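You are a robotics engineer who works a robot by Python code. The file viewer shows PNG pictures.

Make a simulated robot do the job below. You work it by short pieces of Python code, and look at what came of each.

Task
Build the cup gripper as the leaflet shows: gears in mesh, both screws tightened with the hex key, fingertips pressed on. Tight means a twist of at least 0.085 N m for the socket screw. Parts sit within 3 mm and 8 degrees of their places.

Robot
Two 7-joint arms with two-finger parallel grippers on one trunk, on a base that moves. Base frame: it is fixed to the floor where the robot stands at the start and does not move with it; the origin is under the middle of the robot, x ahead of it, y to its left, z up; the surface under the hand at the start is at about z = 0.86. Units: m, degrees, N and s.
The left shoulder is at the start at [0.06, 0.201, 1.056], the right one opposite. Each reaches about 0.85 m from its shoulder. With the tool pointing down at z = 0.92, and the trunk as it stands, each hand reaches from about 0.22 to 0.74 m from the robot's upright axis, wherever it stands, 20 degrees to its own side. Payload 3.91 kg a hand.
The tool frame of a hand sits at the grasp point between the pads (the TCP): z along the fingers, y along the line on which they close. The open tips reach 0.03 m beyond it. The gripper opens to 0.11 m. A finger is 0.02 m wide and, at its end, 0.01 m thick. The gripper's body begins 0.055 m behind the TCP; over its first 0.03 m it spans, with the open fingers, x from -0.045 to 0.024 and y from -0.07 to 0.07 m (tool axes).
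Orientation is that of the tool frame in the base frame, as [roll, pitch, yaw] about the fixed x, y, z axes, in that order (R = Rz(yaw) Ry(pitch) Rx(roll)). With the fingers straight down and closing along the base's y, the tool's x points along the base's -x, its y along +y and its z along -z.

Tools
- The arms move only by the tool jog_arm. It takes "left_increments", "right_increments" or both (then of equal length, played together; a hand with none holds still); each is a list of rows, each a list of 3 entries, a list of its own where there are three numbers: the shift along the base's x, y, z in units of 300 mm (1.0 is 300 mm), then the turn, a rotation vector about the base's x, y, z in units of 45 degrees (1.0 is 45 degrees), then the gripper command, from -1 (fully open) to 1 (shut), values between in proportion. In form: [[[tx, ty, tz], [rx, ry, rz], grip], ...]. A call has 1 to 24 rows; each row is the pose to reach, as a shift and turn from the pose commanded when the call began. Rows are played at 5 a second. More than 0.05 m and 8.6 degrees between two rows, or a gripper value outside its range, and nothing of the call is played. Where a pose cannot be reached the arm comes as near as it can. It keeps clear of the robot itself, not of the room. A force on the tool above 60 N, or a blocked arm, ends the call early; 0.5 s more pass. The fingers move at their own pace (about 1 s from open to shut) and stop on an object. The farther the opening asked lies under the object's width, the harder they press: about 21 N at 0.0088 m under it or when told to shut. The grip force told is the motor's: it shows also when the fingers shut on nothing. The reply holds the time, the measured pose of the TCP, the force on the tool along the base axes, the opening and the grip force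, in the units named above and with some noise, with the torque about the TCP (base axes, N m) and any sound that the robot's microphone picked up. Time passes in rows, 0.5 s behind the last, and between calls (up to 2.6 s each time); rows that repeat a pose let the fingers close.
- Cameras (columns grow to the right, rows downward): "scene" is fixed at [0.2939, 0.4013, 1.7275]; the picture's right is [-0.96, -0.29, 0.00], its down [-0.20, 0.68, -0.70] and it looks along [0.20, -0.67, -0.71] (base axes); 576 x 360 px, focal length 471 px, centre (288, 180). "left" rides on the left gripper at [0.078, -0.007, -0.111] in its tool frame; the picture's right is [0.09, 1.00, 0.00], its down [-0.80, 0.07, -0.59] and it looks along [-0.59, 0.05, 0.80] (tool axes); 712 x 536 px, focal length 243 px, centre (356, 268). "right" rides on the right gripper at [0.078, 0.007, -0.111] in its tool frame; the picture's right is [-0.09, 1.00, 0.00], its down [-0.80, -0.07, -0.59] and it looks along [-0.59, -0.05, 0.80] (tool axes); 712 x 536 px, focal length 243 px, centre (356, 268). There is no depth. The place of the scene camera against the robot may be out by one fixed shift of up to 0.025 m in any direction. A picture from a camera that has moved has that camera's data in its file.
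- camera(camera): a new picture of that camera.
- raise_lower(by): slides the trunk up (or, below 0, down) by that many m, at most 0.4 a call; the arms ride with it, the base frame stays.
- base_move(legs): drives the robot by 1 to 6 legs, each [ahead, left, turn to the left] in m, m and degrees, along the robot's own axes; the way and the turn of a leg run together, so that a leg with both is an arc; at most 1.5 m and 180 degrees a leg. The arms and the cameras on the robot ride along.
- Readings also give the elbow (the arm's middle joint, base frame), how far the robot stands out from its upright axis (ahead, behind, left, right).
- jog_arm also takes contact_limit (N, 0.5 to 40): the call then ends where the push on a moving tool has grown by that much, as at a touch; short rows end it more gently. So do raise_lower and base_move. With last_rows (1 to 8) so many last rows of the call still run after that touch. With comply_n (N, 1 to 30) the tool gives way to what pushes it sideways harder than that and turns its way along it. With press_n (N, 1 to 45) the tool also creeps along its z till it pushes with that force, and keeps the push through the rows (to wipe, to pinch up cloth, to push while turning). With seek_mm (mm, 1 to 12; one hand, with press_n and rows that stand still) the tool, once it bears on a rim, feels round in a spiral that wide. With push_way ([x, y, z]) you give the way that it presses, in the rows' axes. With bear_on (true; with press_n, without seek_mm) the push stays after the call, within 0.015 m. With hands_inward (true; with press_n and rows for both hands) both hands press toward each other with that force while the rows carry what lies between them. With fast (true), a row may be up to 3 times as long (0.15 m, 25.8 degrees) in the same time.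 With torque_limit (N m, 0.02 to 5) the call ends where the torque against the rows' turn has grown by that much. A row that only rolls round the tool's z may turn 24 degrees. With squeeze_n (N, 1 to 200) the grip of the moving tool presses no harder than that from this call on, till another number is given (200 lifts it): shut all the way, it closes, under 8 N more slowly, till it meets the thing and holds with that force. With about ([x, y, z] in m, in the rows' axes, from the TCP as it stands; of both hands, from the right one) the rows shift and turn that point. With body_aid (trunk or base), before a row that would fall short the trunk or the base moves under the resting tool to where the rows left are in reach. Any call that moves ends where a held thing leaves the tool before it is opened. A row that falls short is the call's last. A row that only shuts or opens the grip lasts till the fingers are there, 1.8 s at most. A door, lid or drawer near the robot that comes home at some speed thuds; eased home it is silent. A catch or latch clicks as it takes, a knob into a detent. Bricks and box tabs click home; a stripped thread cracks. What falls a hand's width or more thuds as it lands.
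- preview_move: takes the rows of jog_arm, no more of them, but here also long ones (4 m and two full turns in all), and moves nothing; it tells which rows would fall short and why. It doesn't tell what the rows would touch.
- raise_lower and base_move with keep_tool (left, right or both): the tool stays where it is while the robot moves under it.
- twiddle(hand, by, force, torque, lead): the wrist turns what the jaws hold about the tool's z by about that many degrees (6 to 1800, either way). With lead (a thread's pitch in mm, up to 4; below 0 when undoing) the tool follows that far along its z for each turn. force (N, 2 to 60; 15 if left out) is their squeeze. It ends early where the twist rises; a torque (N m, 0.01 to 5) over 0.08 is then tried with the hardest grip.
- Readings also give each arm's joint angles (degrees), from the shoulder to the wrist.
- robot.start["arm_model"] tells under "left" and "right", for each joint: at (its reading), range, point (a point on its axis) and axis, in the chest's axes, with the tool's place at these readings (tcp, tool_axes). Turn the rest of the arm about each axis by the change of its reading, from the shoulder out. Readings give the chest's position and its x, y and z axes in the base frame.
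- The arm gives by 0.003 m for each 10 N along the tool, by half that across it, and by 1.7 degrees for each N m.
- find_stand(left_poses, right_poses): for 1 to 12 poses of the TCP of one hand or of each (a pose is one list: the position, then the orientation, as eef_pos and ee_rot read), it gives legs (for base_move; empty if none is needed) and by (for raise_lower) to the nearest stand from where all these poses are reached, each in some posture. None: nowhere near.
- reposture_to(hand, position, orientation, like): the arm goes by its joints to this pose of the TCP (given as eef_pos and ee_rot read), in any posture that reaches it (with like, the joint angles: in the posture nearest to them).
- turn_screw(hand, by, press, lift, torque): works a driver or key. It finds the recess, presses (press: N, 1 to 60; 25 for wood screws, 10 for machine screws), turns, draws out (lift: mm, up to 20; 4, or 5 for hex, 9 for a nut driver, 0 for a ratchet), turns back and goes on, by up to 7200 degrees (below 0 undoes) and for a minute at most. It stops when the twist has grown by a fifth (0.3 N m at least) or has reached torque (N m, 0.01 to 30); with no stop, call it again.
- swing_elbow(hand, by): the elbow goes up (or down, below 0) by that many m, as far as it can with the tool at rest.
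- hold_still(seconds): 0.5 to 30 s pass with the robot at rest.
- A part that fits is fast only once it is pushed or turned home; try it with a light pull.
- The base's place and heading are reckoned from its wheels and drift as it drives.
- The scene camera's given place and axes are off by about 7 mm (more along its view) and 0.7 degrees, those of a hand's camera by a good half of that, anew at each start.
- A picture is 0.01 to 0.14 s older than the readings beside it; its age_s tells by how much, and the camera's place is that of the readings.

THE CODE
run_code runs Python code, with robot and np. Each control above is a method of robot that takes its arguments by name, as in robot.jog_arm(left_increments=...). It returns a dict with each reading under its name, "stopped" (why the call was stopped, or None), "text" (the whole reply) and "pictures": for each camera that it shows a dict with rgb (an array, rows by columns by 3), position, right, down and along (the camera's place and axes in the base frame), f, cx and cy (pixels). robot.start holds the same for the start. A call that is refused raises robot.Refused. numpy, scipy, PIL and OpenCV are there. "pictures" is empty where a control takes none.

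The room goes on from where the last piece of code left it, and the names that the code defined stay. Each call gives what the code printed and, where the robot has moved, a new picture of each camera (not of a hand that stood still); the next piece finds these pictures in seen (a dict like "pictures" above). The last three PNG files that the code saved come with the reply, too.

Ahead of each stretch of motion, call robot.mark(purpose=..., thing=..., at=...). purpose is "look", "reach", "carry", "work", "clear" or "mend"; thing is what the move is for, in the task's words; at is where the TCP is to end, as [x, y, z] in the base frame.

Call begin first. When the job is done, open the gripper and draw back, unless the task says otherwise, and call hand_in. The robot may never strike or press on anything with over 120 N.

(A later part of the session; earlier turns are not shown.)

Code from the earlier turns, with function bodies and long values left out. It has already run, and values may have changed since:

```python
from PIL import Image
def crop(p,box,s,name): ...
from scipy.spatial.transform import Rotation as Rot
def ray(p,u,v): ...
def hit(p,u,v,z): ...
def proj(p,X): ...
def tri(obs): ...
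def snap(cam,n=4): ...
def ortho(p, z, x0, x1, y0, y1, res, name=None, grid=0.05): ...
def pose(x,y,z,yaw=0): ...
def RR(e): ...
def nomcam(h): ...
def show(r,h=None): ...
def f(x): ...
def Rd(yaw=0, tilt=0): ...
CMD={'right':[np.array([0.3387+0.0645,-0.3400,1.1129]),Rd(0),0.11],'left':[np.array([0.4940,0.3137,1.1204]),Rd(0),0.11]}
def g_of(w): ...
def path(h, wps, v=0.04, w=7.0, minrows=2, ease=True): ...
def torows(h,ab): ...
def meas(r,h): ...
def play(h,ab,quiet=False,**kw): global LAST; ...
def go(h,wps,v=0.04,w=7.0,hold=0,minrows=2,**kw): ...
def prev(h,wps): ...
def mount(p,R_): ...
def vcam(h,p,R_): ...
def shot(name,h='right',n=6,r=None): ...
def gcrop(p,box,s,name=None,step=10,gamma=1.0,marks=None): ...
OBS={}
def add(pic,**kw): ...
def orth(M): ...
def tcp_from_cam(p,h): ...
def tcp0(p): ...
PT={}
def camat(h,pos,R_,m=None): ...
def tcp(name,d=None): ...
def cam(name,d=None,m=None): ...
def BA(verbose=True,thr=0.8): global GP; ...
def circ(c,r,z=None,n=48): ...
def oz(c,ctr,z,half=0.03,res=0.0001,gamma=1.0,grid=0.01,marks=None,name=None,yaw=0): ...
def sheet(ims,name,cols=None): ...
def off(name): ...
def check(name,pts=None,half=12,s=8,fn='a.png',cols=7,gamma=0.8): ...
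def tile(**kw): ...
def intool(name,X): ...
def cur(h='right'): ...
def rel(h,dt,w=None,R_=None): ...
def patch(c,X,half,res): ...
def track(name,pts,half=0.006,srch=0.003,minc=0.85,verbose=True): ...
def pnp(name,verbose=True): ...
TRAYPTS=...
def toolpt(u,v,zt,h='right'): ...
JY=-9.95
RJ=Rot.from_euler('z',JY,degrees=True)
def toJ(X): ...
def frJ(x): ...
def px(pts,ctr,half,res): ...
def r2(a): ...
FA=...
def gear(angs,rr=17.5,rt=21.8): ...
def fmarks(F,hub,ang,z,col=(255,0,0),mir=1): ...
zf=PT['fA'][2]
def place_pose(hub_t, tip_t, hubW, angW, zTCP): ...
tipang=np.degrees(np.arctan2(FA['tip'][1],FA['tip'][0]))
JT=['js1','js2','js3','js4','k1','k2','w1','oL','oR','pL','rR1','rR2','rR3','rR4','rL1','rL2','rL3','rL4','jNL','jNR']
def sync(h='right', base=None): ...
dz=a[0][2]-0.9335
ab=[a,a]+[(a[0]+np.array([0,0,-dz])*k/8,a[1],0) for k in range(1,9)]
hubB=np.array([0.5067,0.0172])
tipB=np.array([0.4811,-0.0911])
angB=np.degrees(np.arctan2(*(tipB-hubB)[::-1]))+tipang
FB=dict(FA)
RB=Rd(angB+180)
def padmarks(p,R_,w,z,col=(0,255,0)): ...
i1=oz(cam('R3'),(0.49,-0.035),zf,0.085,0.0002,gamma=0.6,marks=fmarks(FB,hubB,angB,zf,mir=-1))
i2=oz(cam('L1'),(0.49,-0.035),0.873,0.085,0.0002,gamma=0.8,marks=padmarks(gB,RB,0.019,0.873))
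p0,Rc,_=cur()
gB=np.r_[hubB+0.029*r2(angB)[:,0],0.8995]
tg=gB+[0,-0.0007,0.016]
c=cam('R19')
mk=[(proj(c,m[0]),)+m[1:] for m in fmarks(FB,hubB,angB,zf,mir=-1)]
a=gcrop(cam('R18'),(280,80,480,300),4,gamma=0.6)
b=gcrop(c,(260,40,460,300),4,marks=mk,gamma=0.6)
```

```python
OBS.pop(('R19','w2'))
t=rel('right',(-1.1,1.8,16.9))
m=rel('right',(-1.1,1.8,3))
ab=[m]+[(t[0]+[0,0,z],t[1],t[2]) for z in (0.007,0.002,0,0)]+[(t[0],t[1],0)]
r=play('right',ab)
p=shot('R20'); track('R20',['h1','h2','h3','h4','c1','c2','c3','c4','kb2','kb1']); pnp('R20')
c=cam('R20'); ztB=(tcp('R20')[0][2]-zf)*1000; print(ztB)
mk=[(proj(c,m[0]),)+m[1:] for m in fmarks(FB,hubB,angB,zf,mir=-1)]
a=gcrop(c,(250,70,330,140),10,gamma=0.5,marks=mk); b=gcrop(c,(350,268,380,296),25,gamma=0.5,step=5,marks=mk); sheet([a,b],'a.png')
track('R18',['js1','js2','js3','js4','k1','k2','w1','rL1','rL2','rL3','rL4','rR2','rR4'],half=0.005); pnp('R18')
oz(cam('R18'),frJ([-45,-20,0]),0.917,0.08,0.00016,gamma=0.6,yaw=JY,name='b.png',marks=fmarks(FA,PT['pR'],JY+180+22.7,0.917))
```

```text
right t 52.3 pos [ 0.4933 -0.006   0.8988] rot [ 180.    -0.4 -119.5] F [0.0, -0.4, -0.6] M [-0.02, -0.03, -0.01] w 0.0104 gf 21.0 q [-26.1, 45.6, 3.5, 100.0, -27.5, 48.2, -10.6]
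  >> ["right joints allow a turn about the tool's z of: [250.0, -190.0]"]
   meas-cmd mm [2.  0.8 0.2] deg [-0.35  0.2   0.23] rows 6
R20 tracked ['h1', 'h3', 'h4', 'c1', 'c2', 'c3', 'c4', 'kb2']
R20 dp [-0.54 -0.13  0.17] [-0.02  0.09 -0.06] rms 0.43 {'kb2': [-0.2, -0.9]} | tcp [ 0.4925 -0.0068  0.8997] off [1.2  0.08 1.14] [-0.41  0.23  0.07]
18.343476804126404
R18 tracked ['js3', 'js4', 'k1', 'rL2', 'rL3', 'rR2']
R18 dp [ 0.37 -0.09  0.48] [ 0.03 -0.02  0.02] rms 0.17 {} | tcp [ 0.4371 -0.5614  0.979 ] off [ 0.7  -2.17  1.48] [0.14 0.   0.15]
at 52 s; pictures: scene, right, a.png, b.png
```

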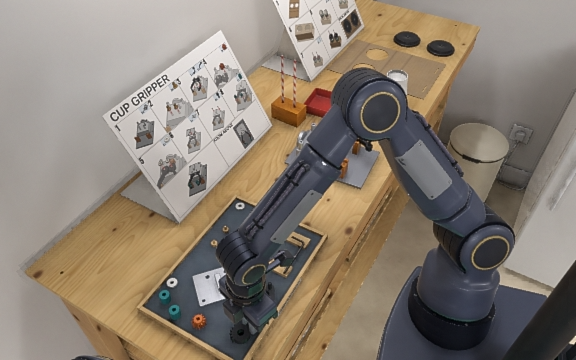

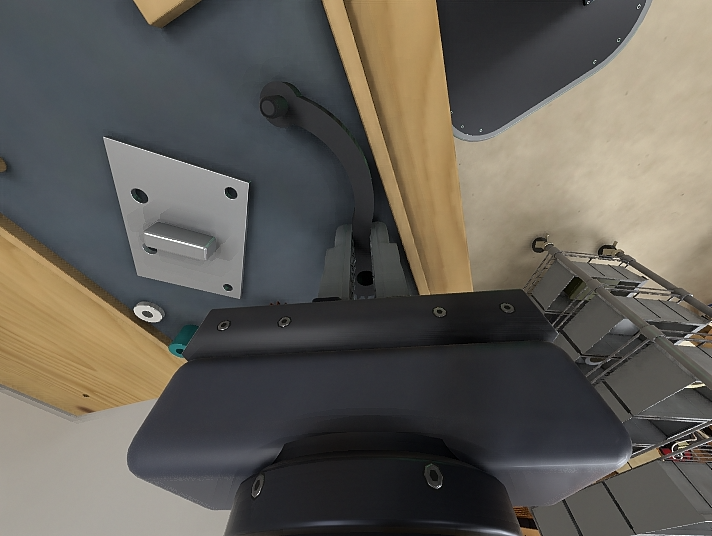

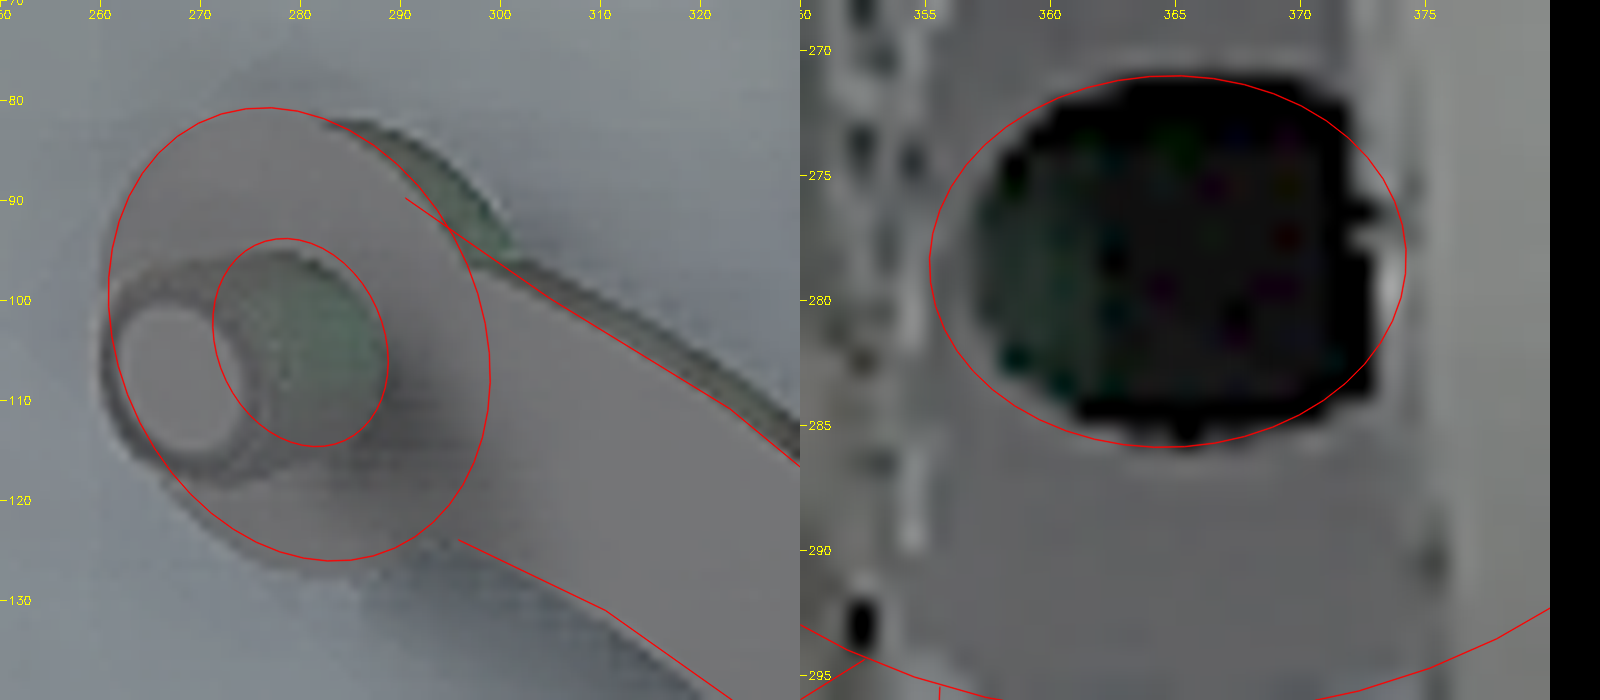

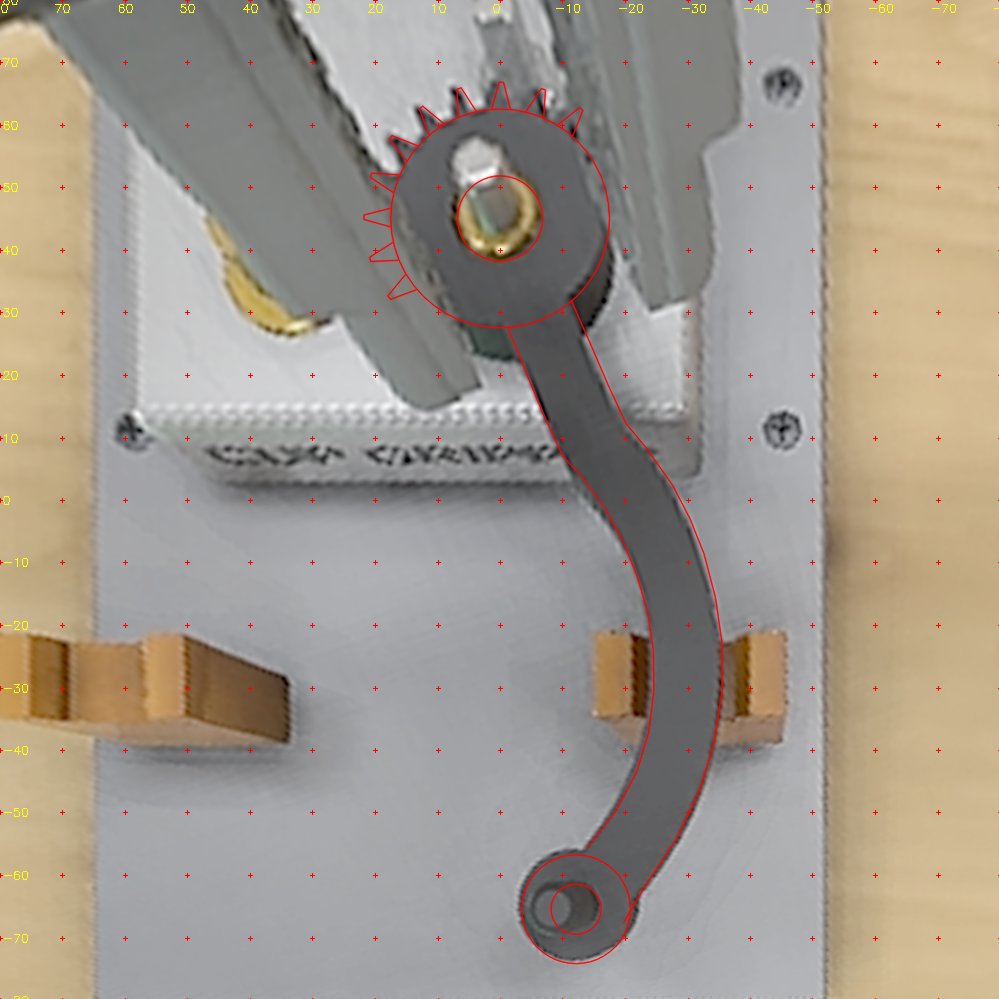

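```python
OBS.pop(('R20','kb2'),None)
zt=18.3
hub_t=toolpt(365.9,278.0,zt); tip_t=toolpt(279.3,105,zt); print(hub_t,tip_t,np.linalg.norm(hub_t-tip_t))
tg,RT,yw=place_pose(hub_t,tip_t,PT['pL'],JY+180-22.7-tipang,0.9665); print(tg,yw)
OFF=np.array([0.0006,-0.0003,0.0]); tg=tg-OFF
robot.mark(purpose='carry',thing='left gear finger',at=[tg[0],tg[1],0.935])
p0,Rc,_=cur()
r=go('right',[(p0+[0,0,0.045],Rc,0),((0.487,-0.08,0.98),Rd(45),0),(tg+[0.003,0.03,0.015],Rd(yw+5),0),(tg,RT,0)])
p=shot('R21')
track('R21',['js1','js2','js3','js4','k1','k2','w1','rL1','rL2','rL3','rL4','rR1','rR2','rR4','pR'],half=0.005); pnp('R21')
c=cam('R21'); gcrop(c,(220,40,480,300),5,'a.png',gamma=0.6,marks=[(proj(c,np.array([PT[n] for n in JT])),(255,0,0))])
```

```text
[-27.64295459   0.40147155  18.3       ] [ 78.54371104 -32.02436013  18.3       ] 111.02721520551576
[ 0.44980991 -0.49943479  0.9665    ] -33.20454932515679
right t 56.9 pos [ 0.4511 -0.5002  0.9675] rot [-179.9   -0.3  146.8] F [0.6, 0.2, -0.3] M [-0.02, -0.03, 0.01] w 0.0103 gf 21.2 q [16.9, 20.6, -25.6, 90.9, -7.6, 57.7, -3.5]
  >> ["right joints allow a turn about the tool's z of: [230.0, -180.0]"]
   meas-cmd mm [ 1.9 -1.1  1. ] deg [0.08 0.31 0.  ] rows 17
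R21 tracked ['js1', 'js2', 'k1', 'k2', 'w1', 'rR1', 'rR2', 'rR4']
R21 dp [ 0.23  0.27 -0.26] [ 0.03 -0.06  0.01] rms 0.19 {} | tcp [ 0.4506 -0.4993  0.9677] off [ 1.36 -0.17  1.23] [ 0.19  0.2  -0.01]
at 57 s; pictures: scene, right, a.png
```

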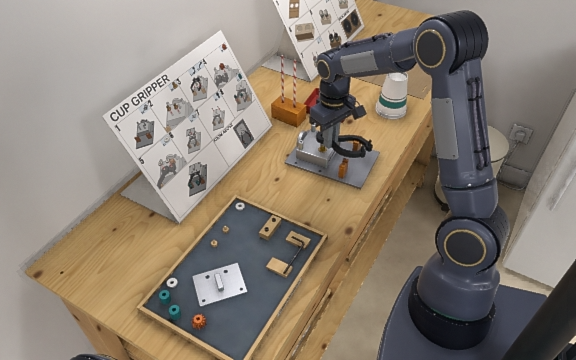

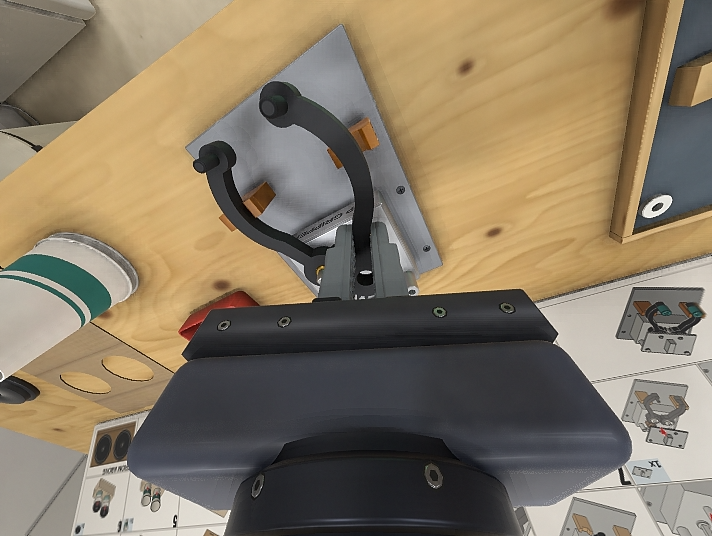

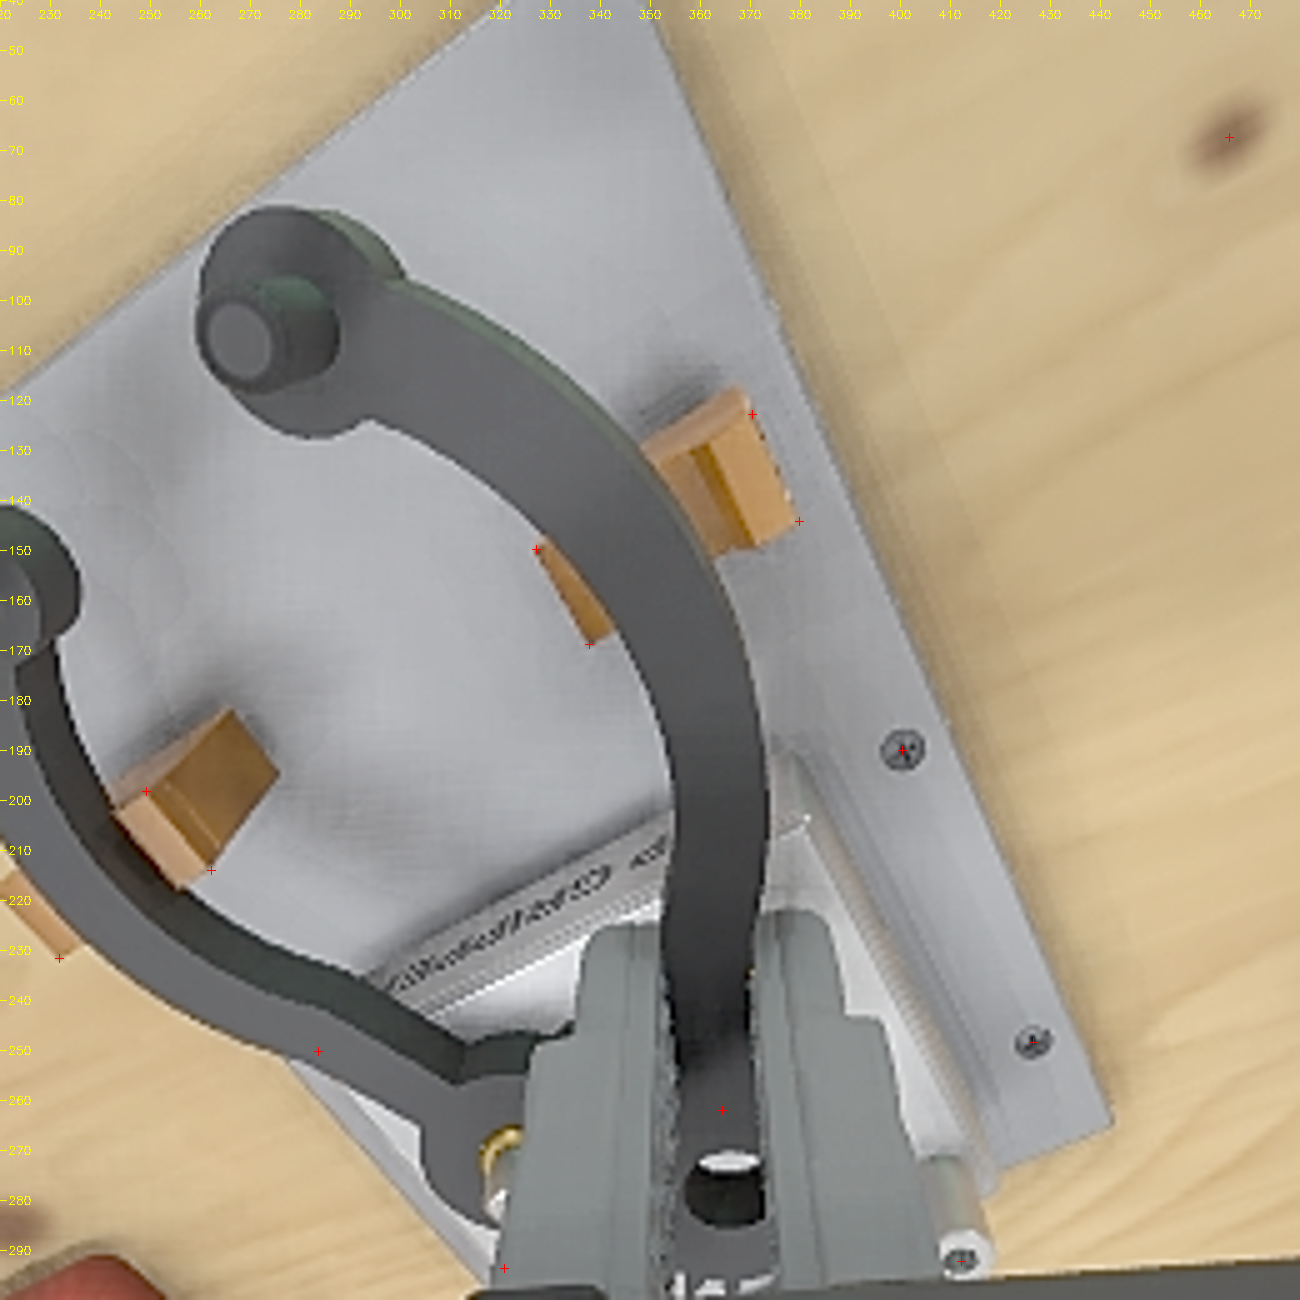

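```python
add('R21',oL=(412.2,291.8),rL4=(379.4,144.4),rL2=(338,168.8)); pnp('R21')
i1=gcrop(cam('R21'),(350,266,380,294),25,gamma=0.5,step=5); i2=gcrop(cam('R21'),(250,70,330,140),10,gamma=0.6); sheet([i1,i2],'a.png')
hub_t=toolpt(365.9,277.8,zt); tip_t=toolpt(279.0,104.8,zt); print(hub_t,tip_t,np.linalg.norm(hub_t-tip_t))
a,Ra=tcp('R21'); hW=a+Ra.apply(hub_t/1000); tW=a+Ra.apply(tip_t/1000)
print('hub J',toJ(hW),'pin J',toJ(PT['pL']),'arm angle',np.degrees(np.arctan2(*(tW-hW)[1::-1]))%360+tipang-JY-180)
print(intool('R21',PT['pL'])*1e3, intool('R17',PT['pR'])*1e3)
```

```text
R21 dp [ 0.26  0.36 -0.15] [ 0.01 -0.05 -0.  ] rms 0.21 {} | tcp [ 0.4506 -0.4992  0.9678] off [ 1.39 -0.09  1.33] [ 0.17  0.21 -0.03]
[-27.45973594   0.4145624   18.3       ] [ 78.63185521 -32.14043671  18.3       ] 110.97411265903752
hub J [4.49866299e-01 2.04849316e+01 9.49405490e+02] pin J [-4.78107003e-02  2.00219526e+01  9.30216675e+02] arm angle -22.64882421142687
[-27.27528929  -0.21753217  37.48955644] [-30.19240006  -1.12785074   5.28235909]
at 57 s; pictures: a.png
```

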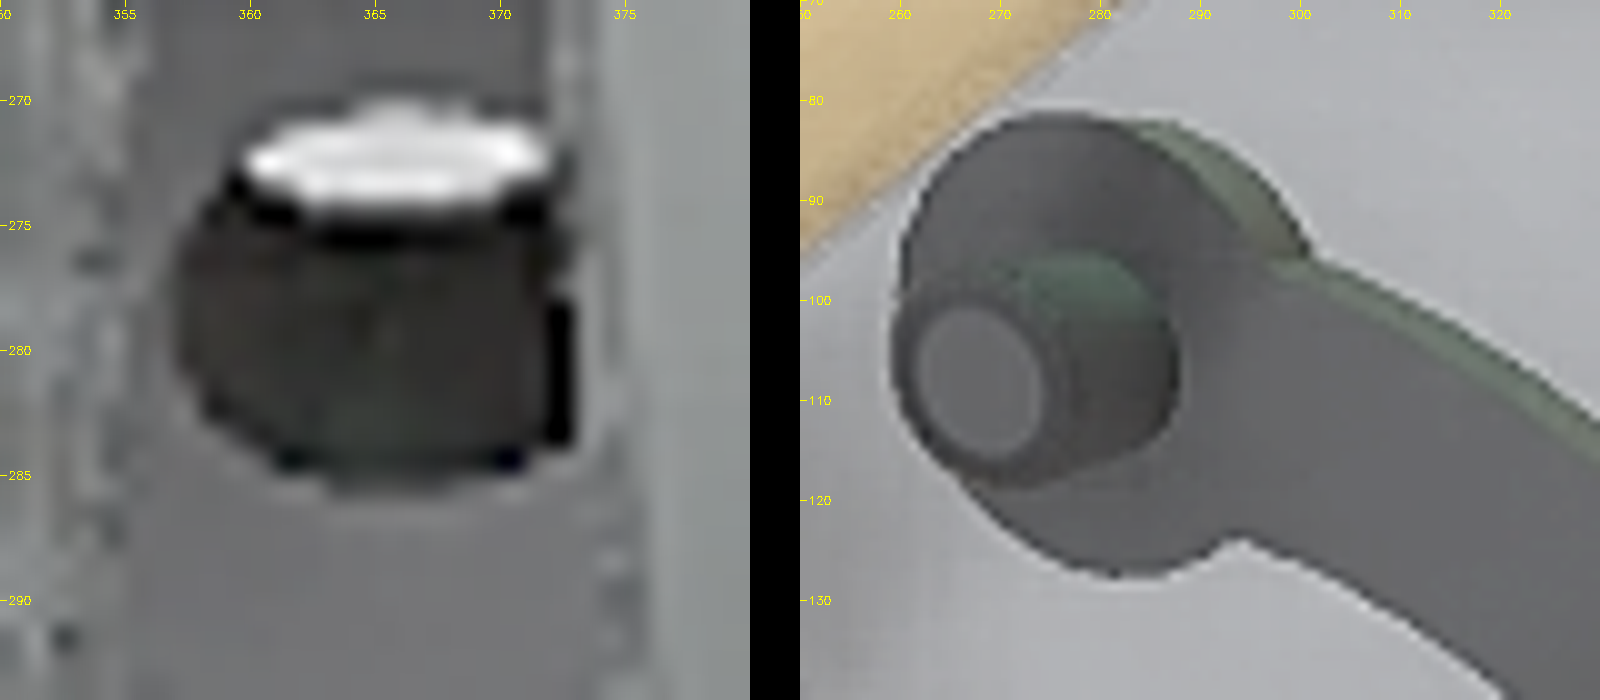

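```python
p0,Rc,_=cur(); dR=Rot.from_euler('z',-0.15,degrees=True)
a=(p0+RJ.apply([-0.00015,-0.0004,0])+[0,0,-0.002],dR*Rc,0); dz=a[0][2]-0.9335
ab=[a]+[(a[0]+np.array([0,0,-dz])*k/9,a[1],0) for k in range(1,10)]
r=play('right',ab,contact_limit=5)
p=shot('R22'); track('R22',['js1','js2','k1','k2','w1','rL2','rL4','rR1','rR2','rR4'],half=0.005); pnp('R22')
print('top z',tcp('R22')[0][2]-0.0183, intool('R22',PT['pL'])*1e3)
c=cam('R22'); gcrop(c,(220,40,480,300),5,'a.png',gamma=0.6)
```

```text
right t 58.8 pos [ 0.4506 -0.4996  0.9508] rot [-179.9   -0.3  146.8] F [0.2, -0.8, -1.0] M [0.01, -0.02, -0.03] w 0.0103 gf 21.4 q [17.9, 22.2, -25.5, 92.0, -7.0, 55.0, -4.0]
STOPPED: stopped in row 7 (right hand): the force on the tool changed by as much as was asked; the commanded pose now lies on the row's line, as far along as the tool got
  >> ["right joints allow a turn about the tool's z of: [220.0, -180.0]", "stopped in row 7 (right hand): the force on the tool changed by as much as was asked; the commanded pose now lies on the row's line, as far along as the tool got"]
   meas-cmd mm [ 1.6 -0.1 17.3] deg [0.08 0.31 0.15] rows 10
R22 tracked ['js1', 'js2', 'k1', 'k2', 'w1', 'rL4', 'rR1', 'rR2', 'rR4']
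R22 dp [ 0.45  0.16 -0.15] [ 0.04 -0.07  0.02] rms 0.27 {'rR4': [-0.9, 0.0]} | tcp [ 0.4503 -0.4989  0.9506] off [ 1.35  0.61 17.07] [0.19 0.25 0.18]
top z 0.9322699880524773 [-27.60131702  -0.36595832  20.20123014]
at 59 s; pictures: scene, right, a.png
```

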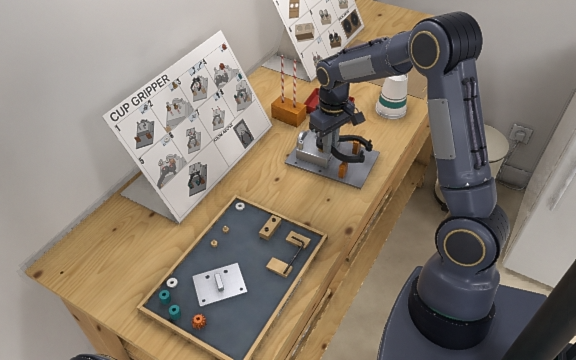

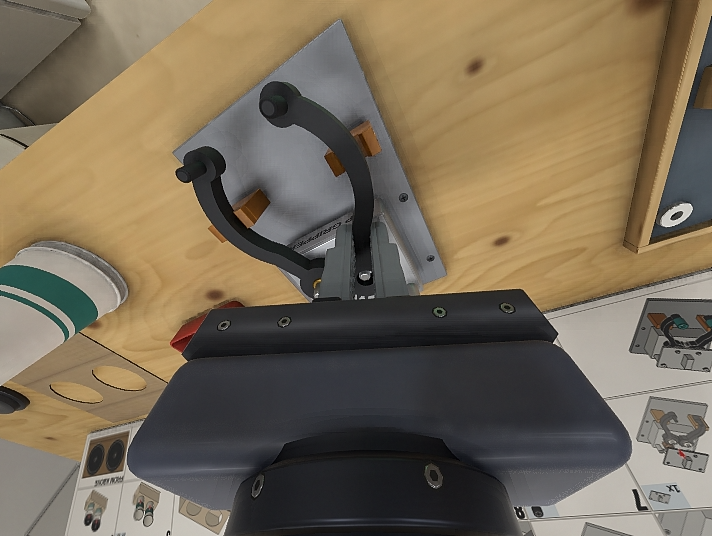

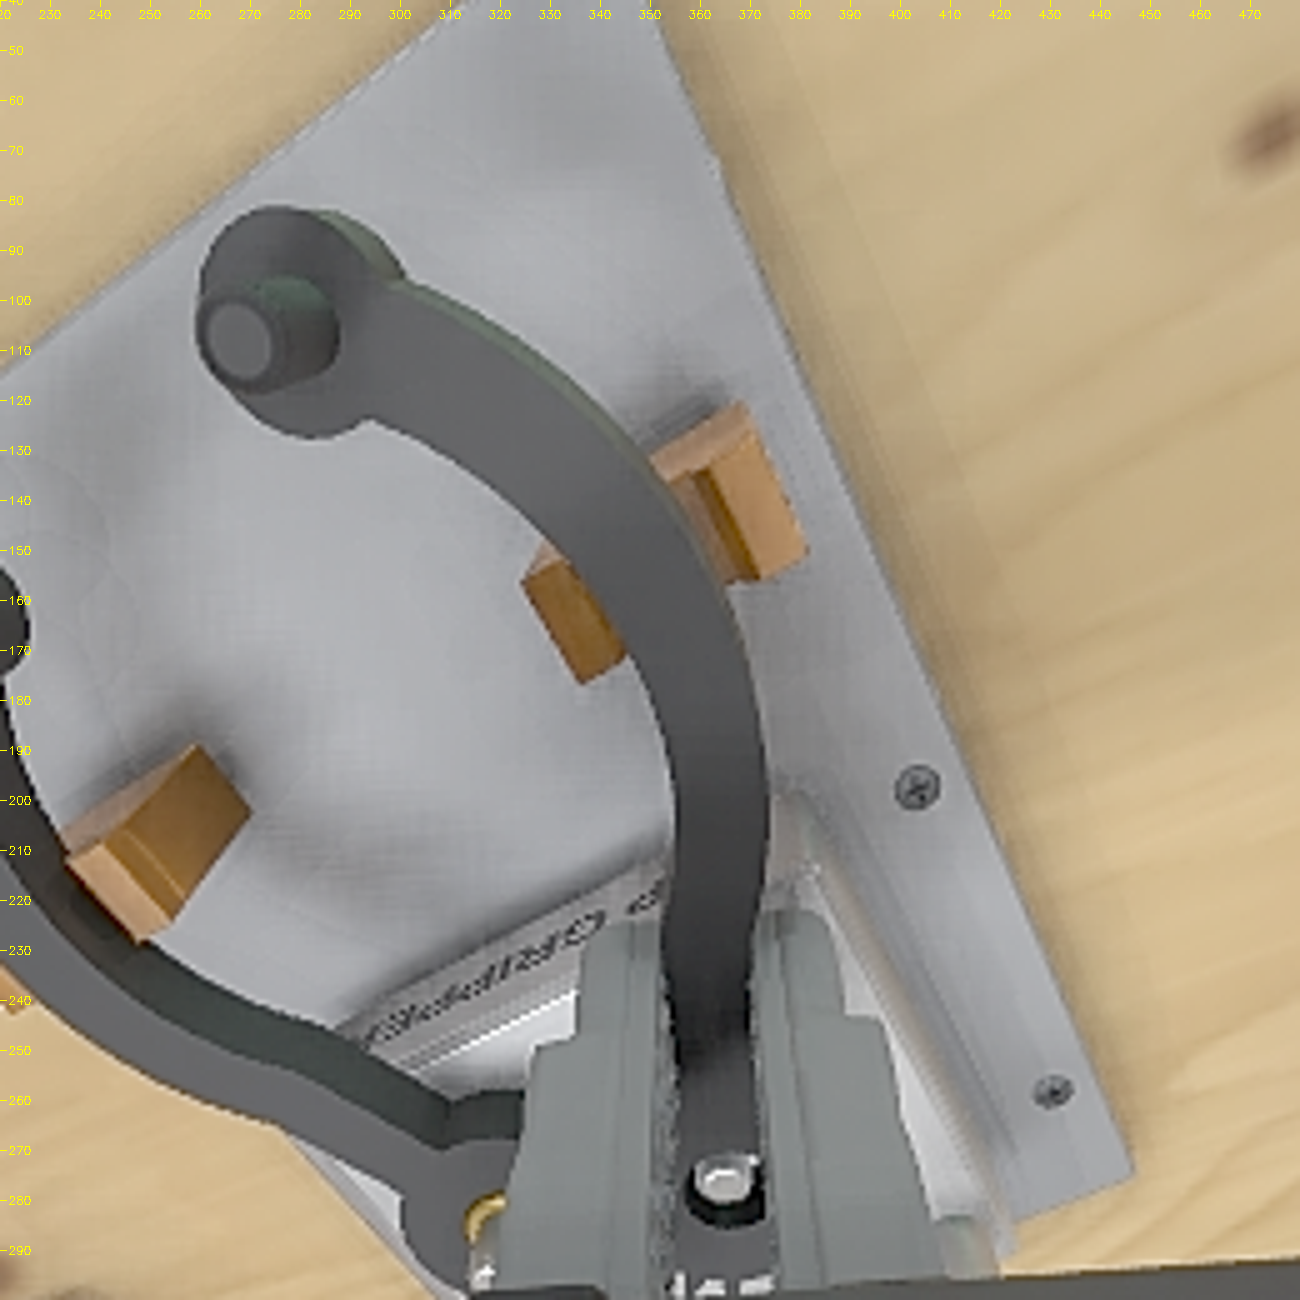

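```python
CMD['right'][0][2]=0.9503
a=rel('right',(-0.1,-0.9,-0.3)); dz=a[0][2]-0.9338
ab=[a,a]+[(a[0]+np.array([0,0,-dz])*k/8,a[1],0) for k in range(1,9)]
r=play('right',ab,contact_limit=5)
p=shot('R23'); track('R23',['js1','js2','k1','k2','w1','rL2','rL4','rR1','rR2'],half=0.005); pnp('R23')
print('top z',tcp('R23')[0][2]-0.0183, intool('R23',PT['pL'])*1e3)
c=cam('R23'); gcrop(c,(220,40,480,300),5,'a.png',gamma=0.6)
```

```text
right t 61.0 pos [ 0.4491 -0.5004  0.9355] rot [-180.    -0.4  146.8] F [0.1, -0.6, 3.3] M [0.05, 0.08, 0.01] w 0.0104 gf 20.2 q [18.9, 23.8, -25.3, 92.6, -6.3, 52.7, -4.6]
  >> ["right joints allow a turn about the tool's z of: [230.0, -180.0]"]
   meas-cmd mm [ 0.5 -0.1  1.7] deg [0.22 0.33 0.15] rows 10
R23 tracked ['js1', 'js2', 'k1', 'k2', 'w1', 'rL2', 'rL4', 'rR1', 'rR2']
R23 dp [ 0.82  0.53 -0.39] [ 0.05 -0.07  0.08] rms 0.2 {} | tcp [ 0.4499 -0.4994  0.935 ] off [1.33 0.88 1.25] [0.28 0.24 0.17]
top z 0.9167494522358497 [-27.59040734   0.32328887   4.66413667]
at 61 s; pictures: scene, right, a.png
```

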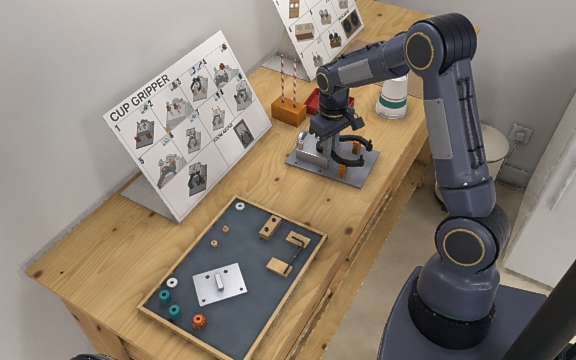

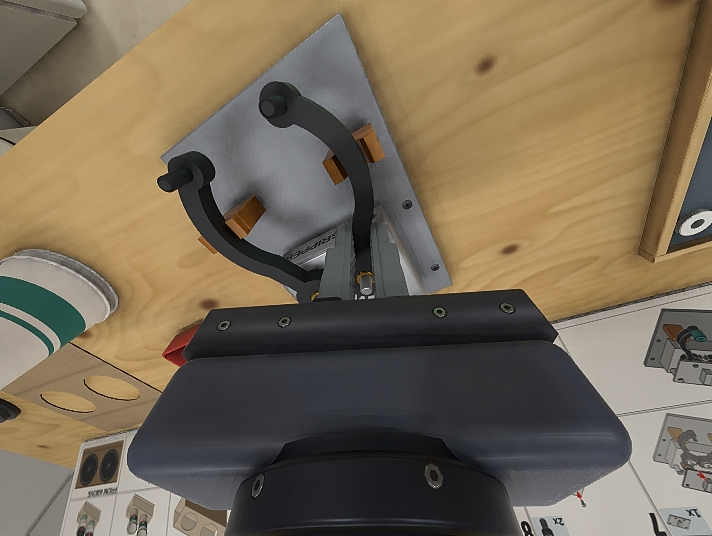

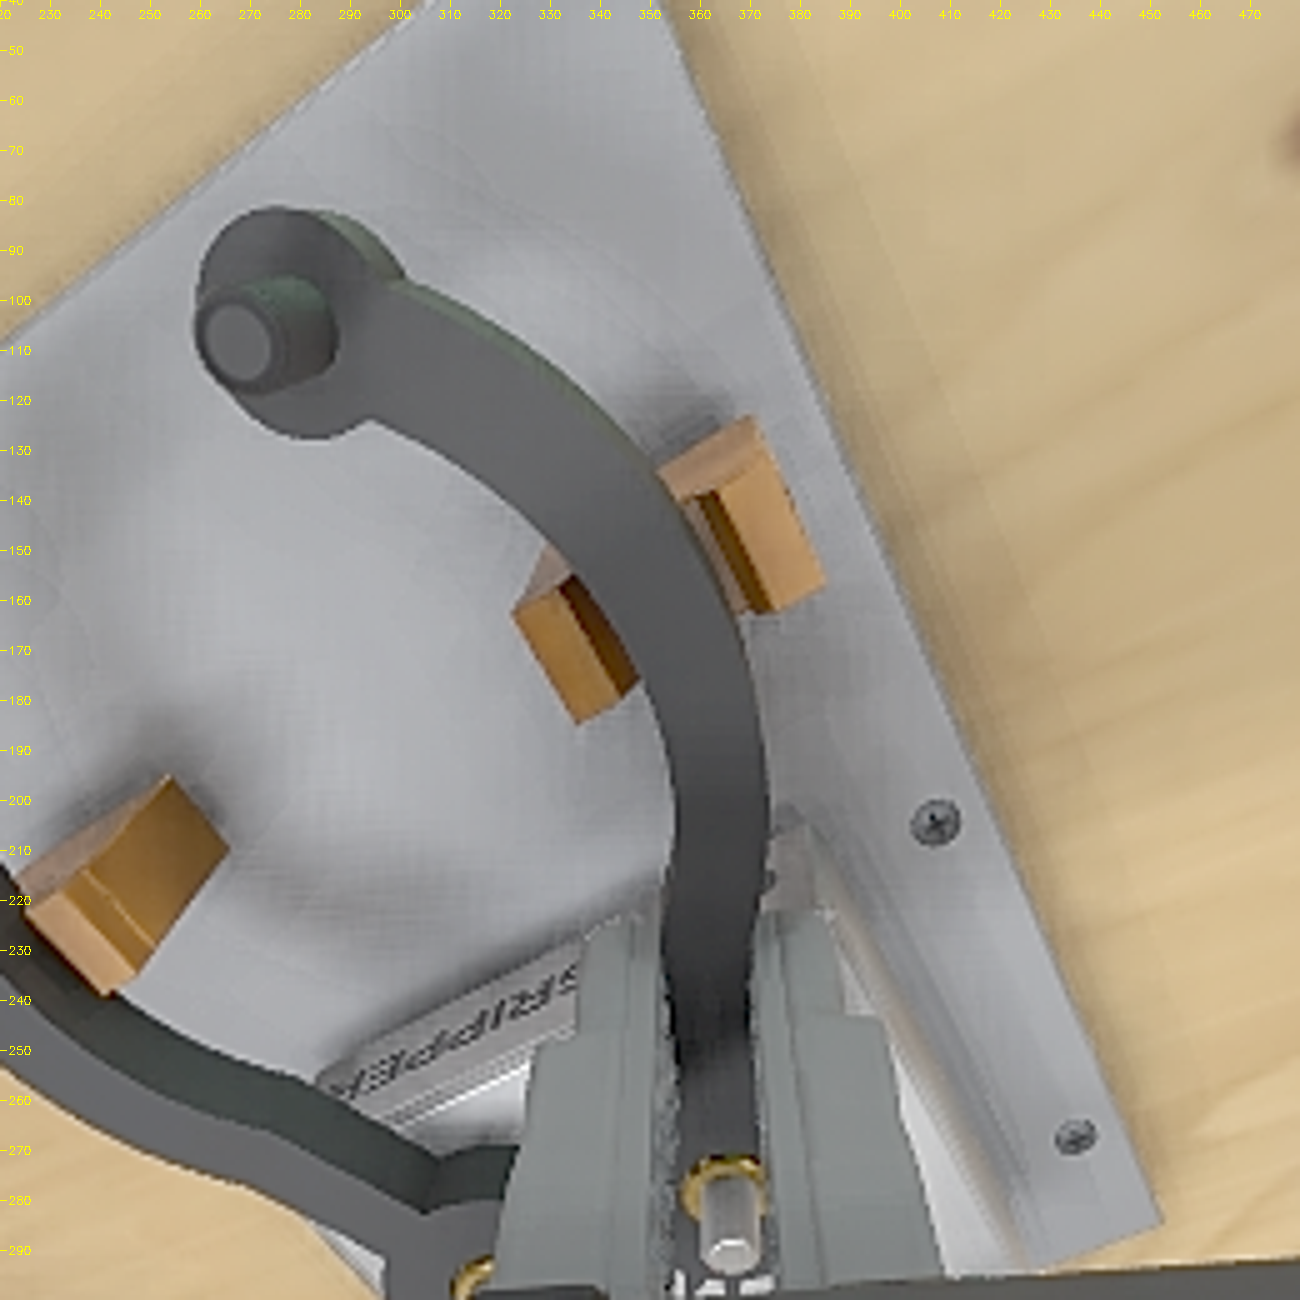

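```python
print(PT['pi'],PT['sh'])
ims=[oz(cam(n),PT['pi'],PT['pi'][2],0.022,0.0001,grid=0.005,gamma=0.8) for n in ['R3','R4','R5','L1']]
ims+=[oz(cam(n),PT['sh'],PT['sh'][2],0.011,0.00005,grid=0.005,yaw=JY,gamma=1.5) for n in ['R6','R11','R9','R7']]
sheet(ims,'a.png',4)
```

```text
[0.5944724  0.01645234 0.88639345] [ 0.49805322 -0.55906792  0.92082174]
at 61 s; pictures: a.png
```

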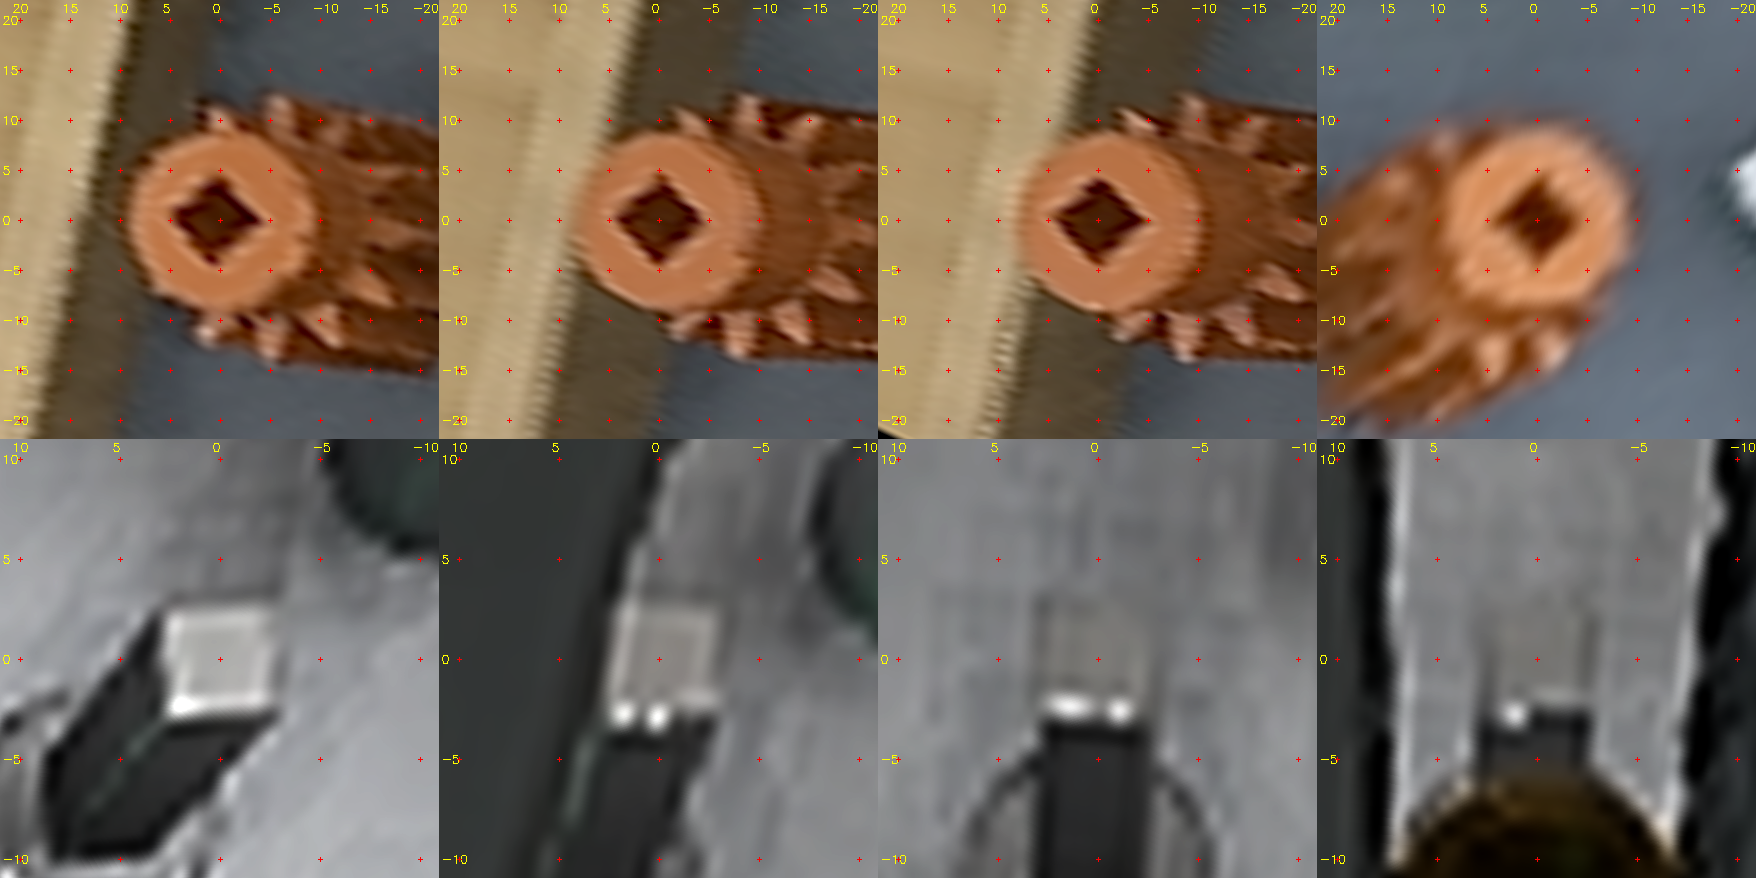

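```python
p0,Rc,_=cur()
robot.mark(purpose='clear',thing='left gear finger',at=(p0+[0,0,0.045]).tolist())
r=play('right',[(p0+[0,0,0.001],Rc,0.022)]*2+[(p0+[0,0,z],Rc,w_) for z,w_ in ((0.008,0.022),(0.024,0.026),(0.044,0.036))],quiet=True)
p=shot('R24',n=4)
gP=np.r_[PT['pi'][:2],0.9045]; RP=Rd(-45)
robot.mark(purpose='reach',thing='pinion',at=gP.tolist())
tg=gP+[0,-0.0003,0.0165]
r=go('right',[((0.47,-0.44,0.99),Rd(-35),0.036),((0.585,-0.03,0.965),Rd(-44),0.036),(tg+[0,0,0.018],RP,0.036),(tg,RP,0.036)],v=0.045)
p=shot('R25'); track('R25',['h1','h2','h3','h4','c1','c2','c3','c4','kb2','kb1','t1','t2','w2','trNL']); pnp('R25')
c=cam('R25')
track('R24',['js1','js2','k1','k2','w1','rL2','rL4','rR1','rR2','oL'],half=0.005); pnp('R24')
a=oz(cam('R24'),frJ([-30,0,0]),0.917,0.09,0.0002,gamma=0.6,yaw=JY,marks=fmarks(FA,PT['pR'],JY+180+22.7,0.917)+fmarks(FB,PT['pL'],JY+180-22.7,0.917,mir=-1))
Image.fromarray(a).save('a.png')
sheet([oz(c,PT['pi'],z,0.02,0.00005,grid=0.005,yaw=-45) for z in (PT['pi'][2],0.8812)],'b.png')
print(intool('R25',PT['pi'])*1e3)
```

```text
right t 66.6 pos [0.5943 0.0164 0.9223] rot [1.80e+02 1.00e-01 1.35e+02] F [-0.7, 0.1, 0.7] M [0.0, 0.03, 0.02] w 0.0363 gf 0.2 q [-34.1, 56.4, -13.9, 73.7, -7.7, 59.5, 74.7]
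  >> ["right joints allow a turn about the tool's z of: [130.0, -270.0]"]
   meas-cmd mm [-0.2  0.2  1.3] deg [-0.07 -0.07  0.  ] rows 15
R25 tracked ['kb2']
R25 dp [ 0.27  0.52 -0.86] [ 0.07 -0.04  0.  ] rms 0.17 {} | tcp [0.5939 0.0178 0.9222] off [-0.53  1.63  1.24] [-0.04 -0.11  0.06]
R24 tracked ['js1', 'js2', 'k1', 'k2', 'w1', 'rL2', 'rL4', 'rR1', 'rR2']
R24 dp [-0.67 -0.1  -0.13] [-0.02  0.01  0.06] rms 0.13 {} | tcp [ 0.4502 -0.4996  0.9794] off [1.58 0.66 1.58] [-0.08 -0.22  0.14]
[-1.2512025  -0.60077921 35.85006377]
at 67 s; pictures: scene, right, a.png, b.png
```

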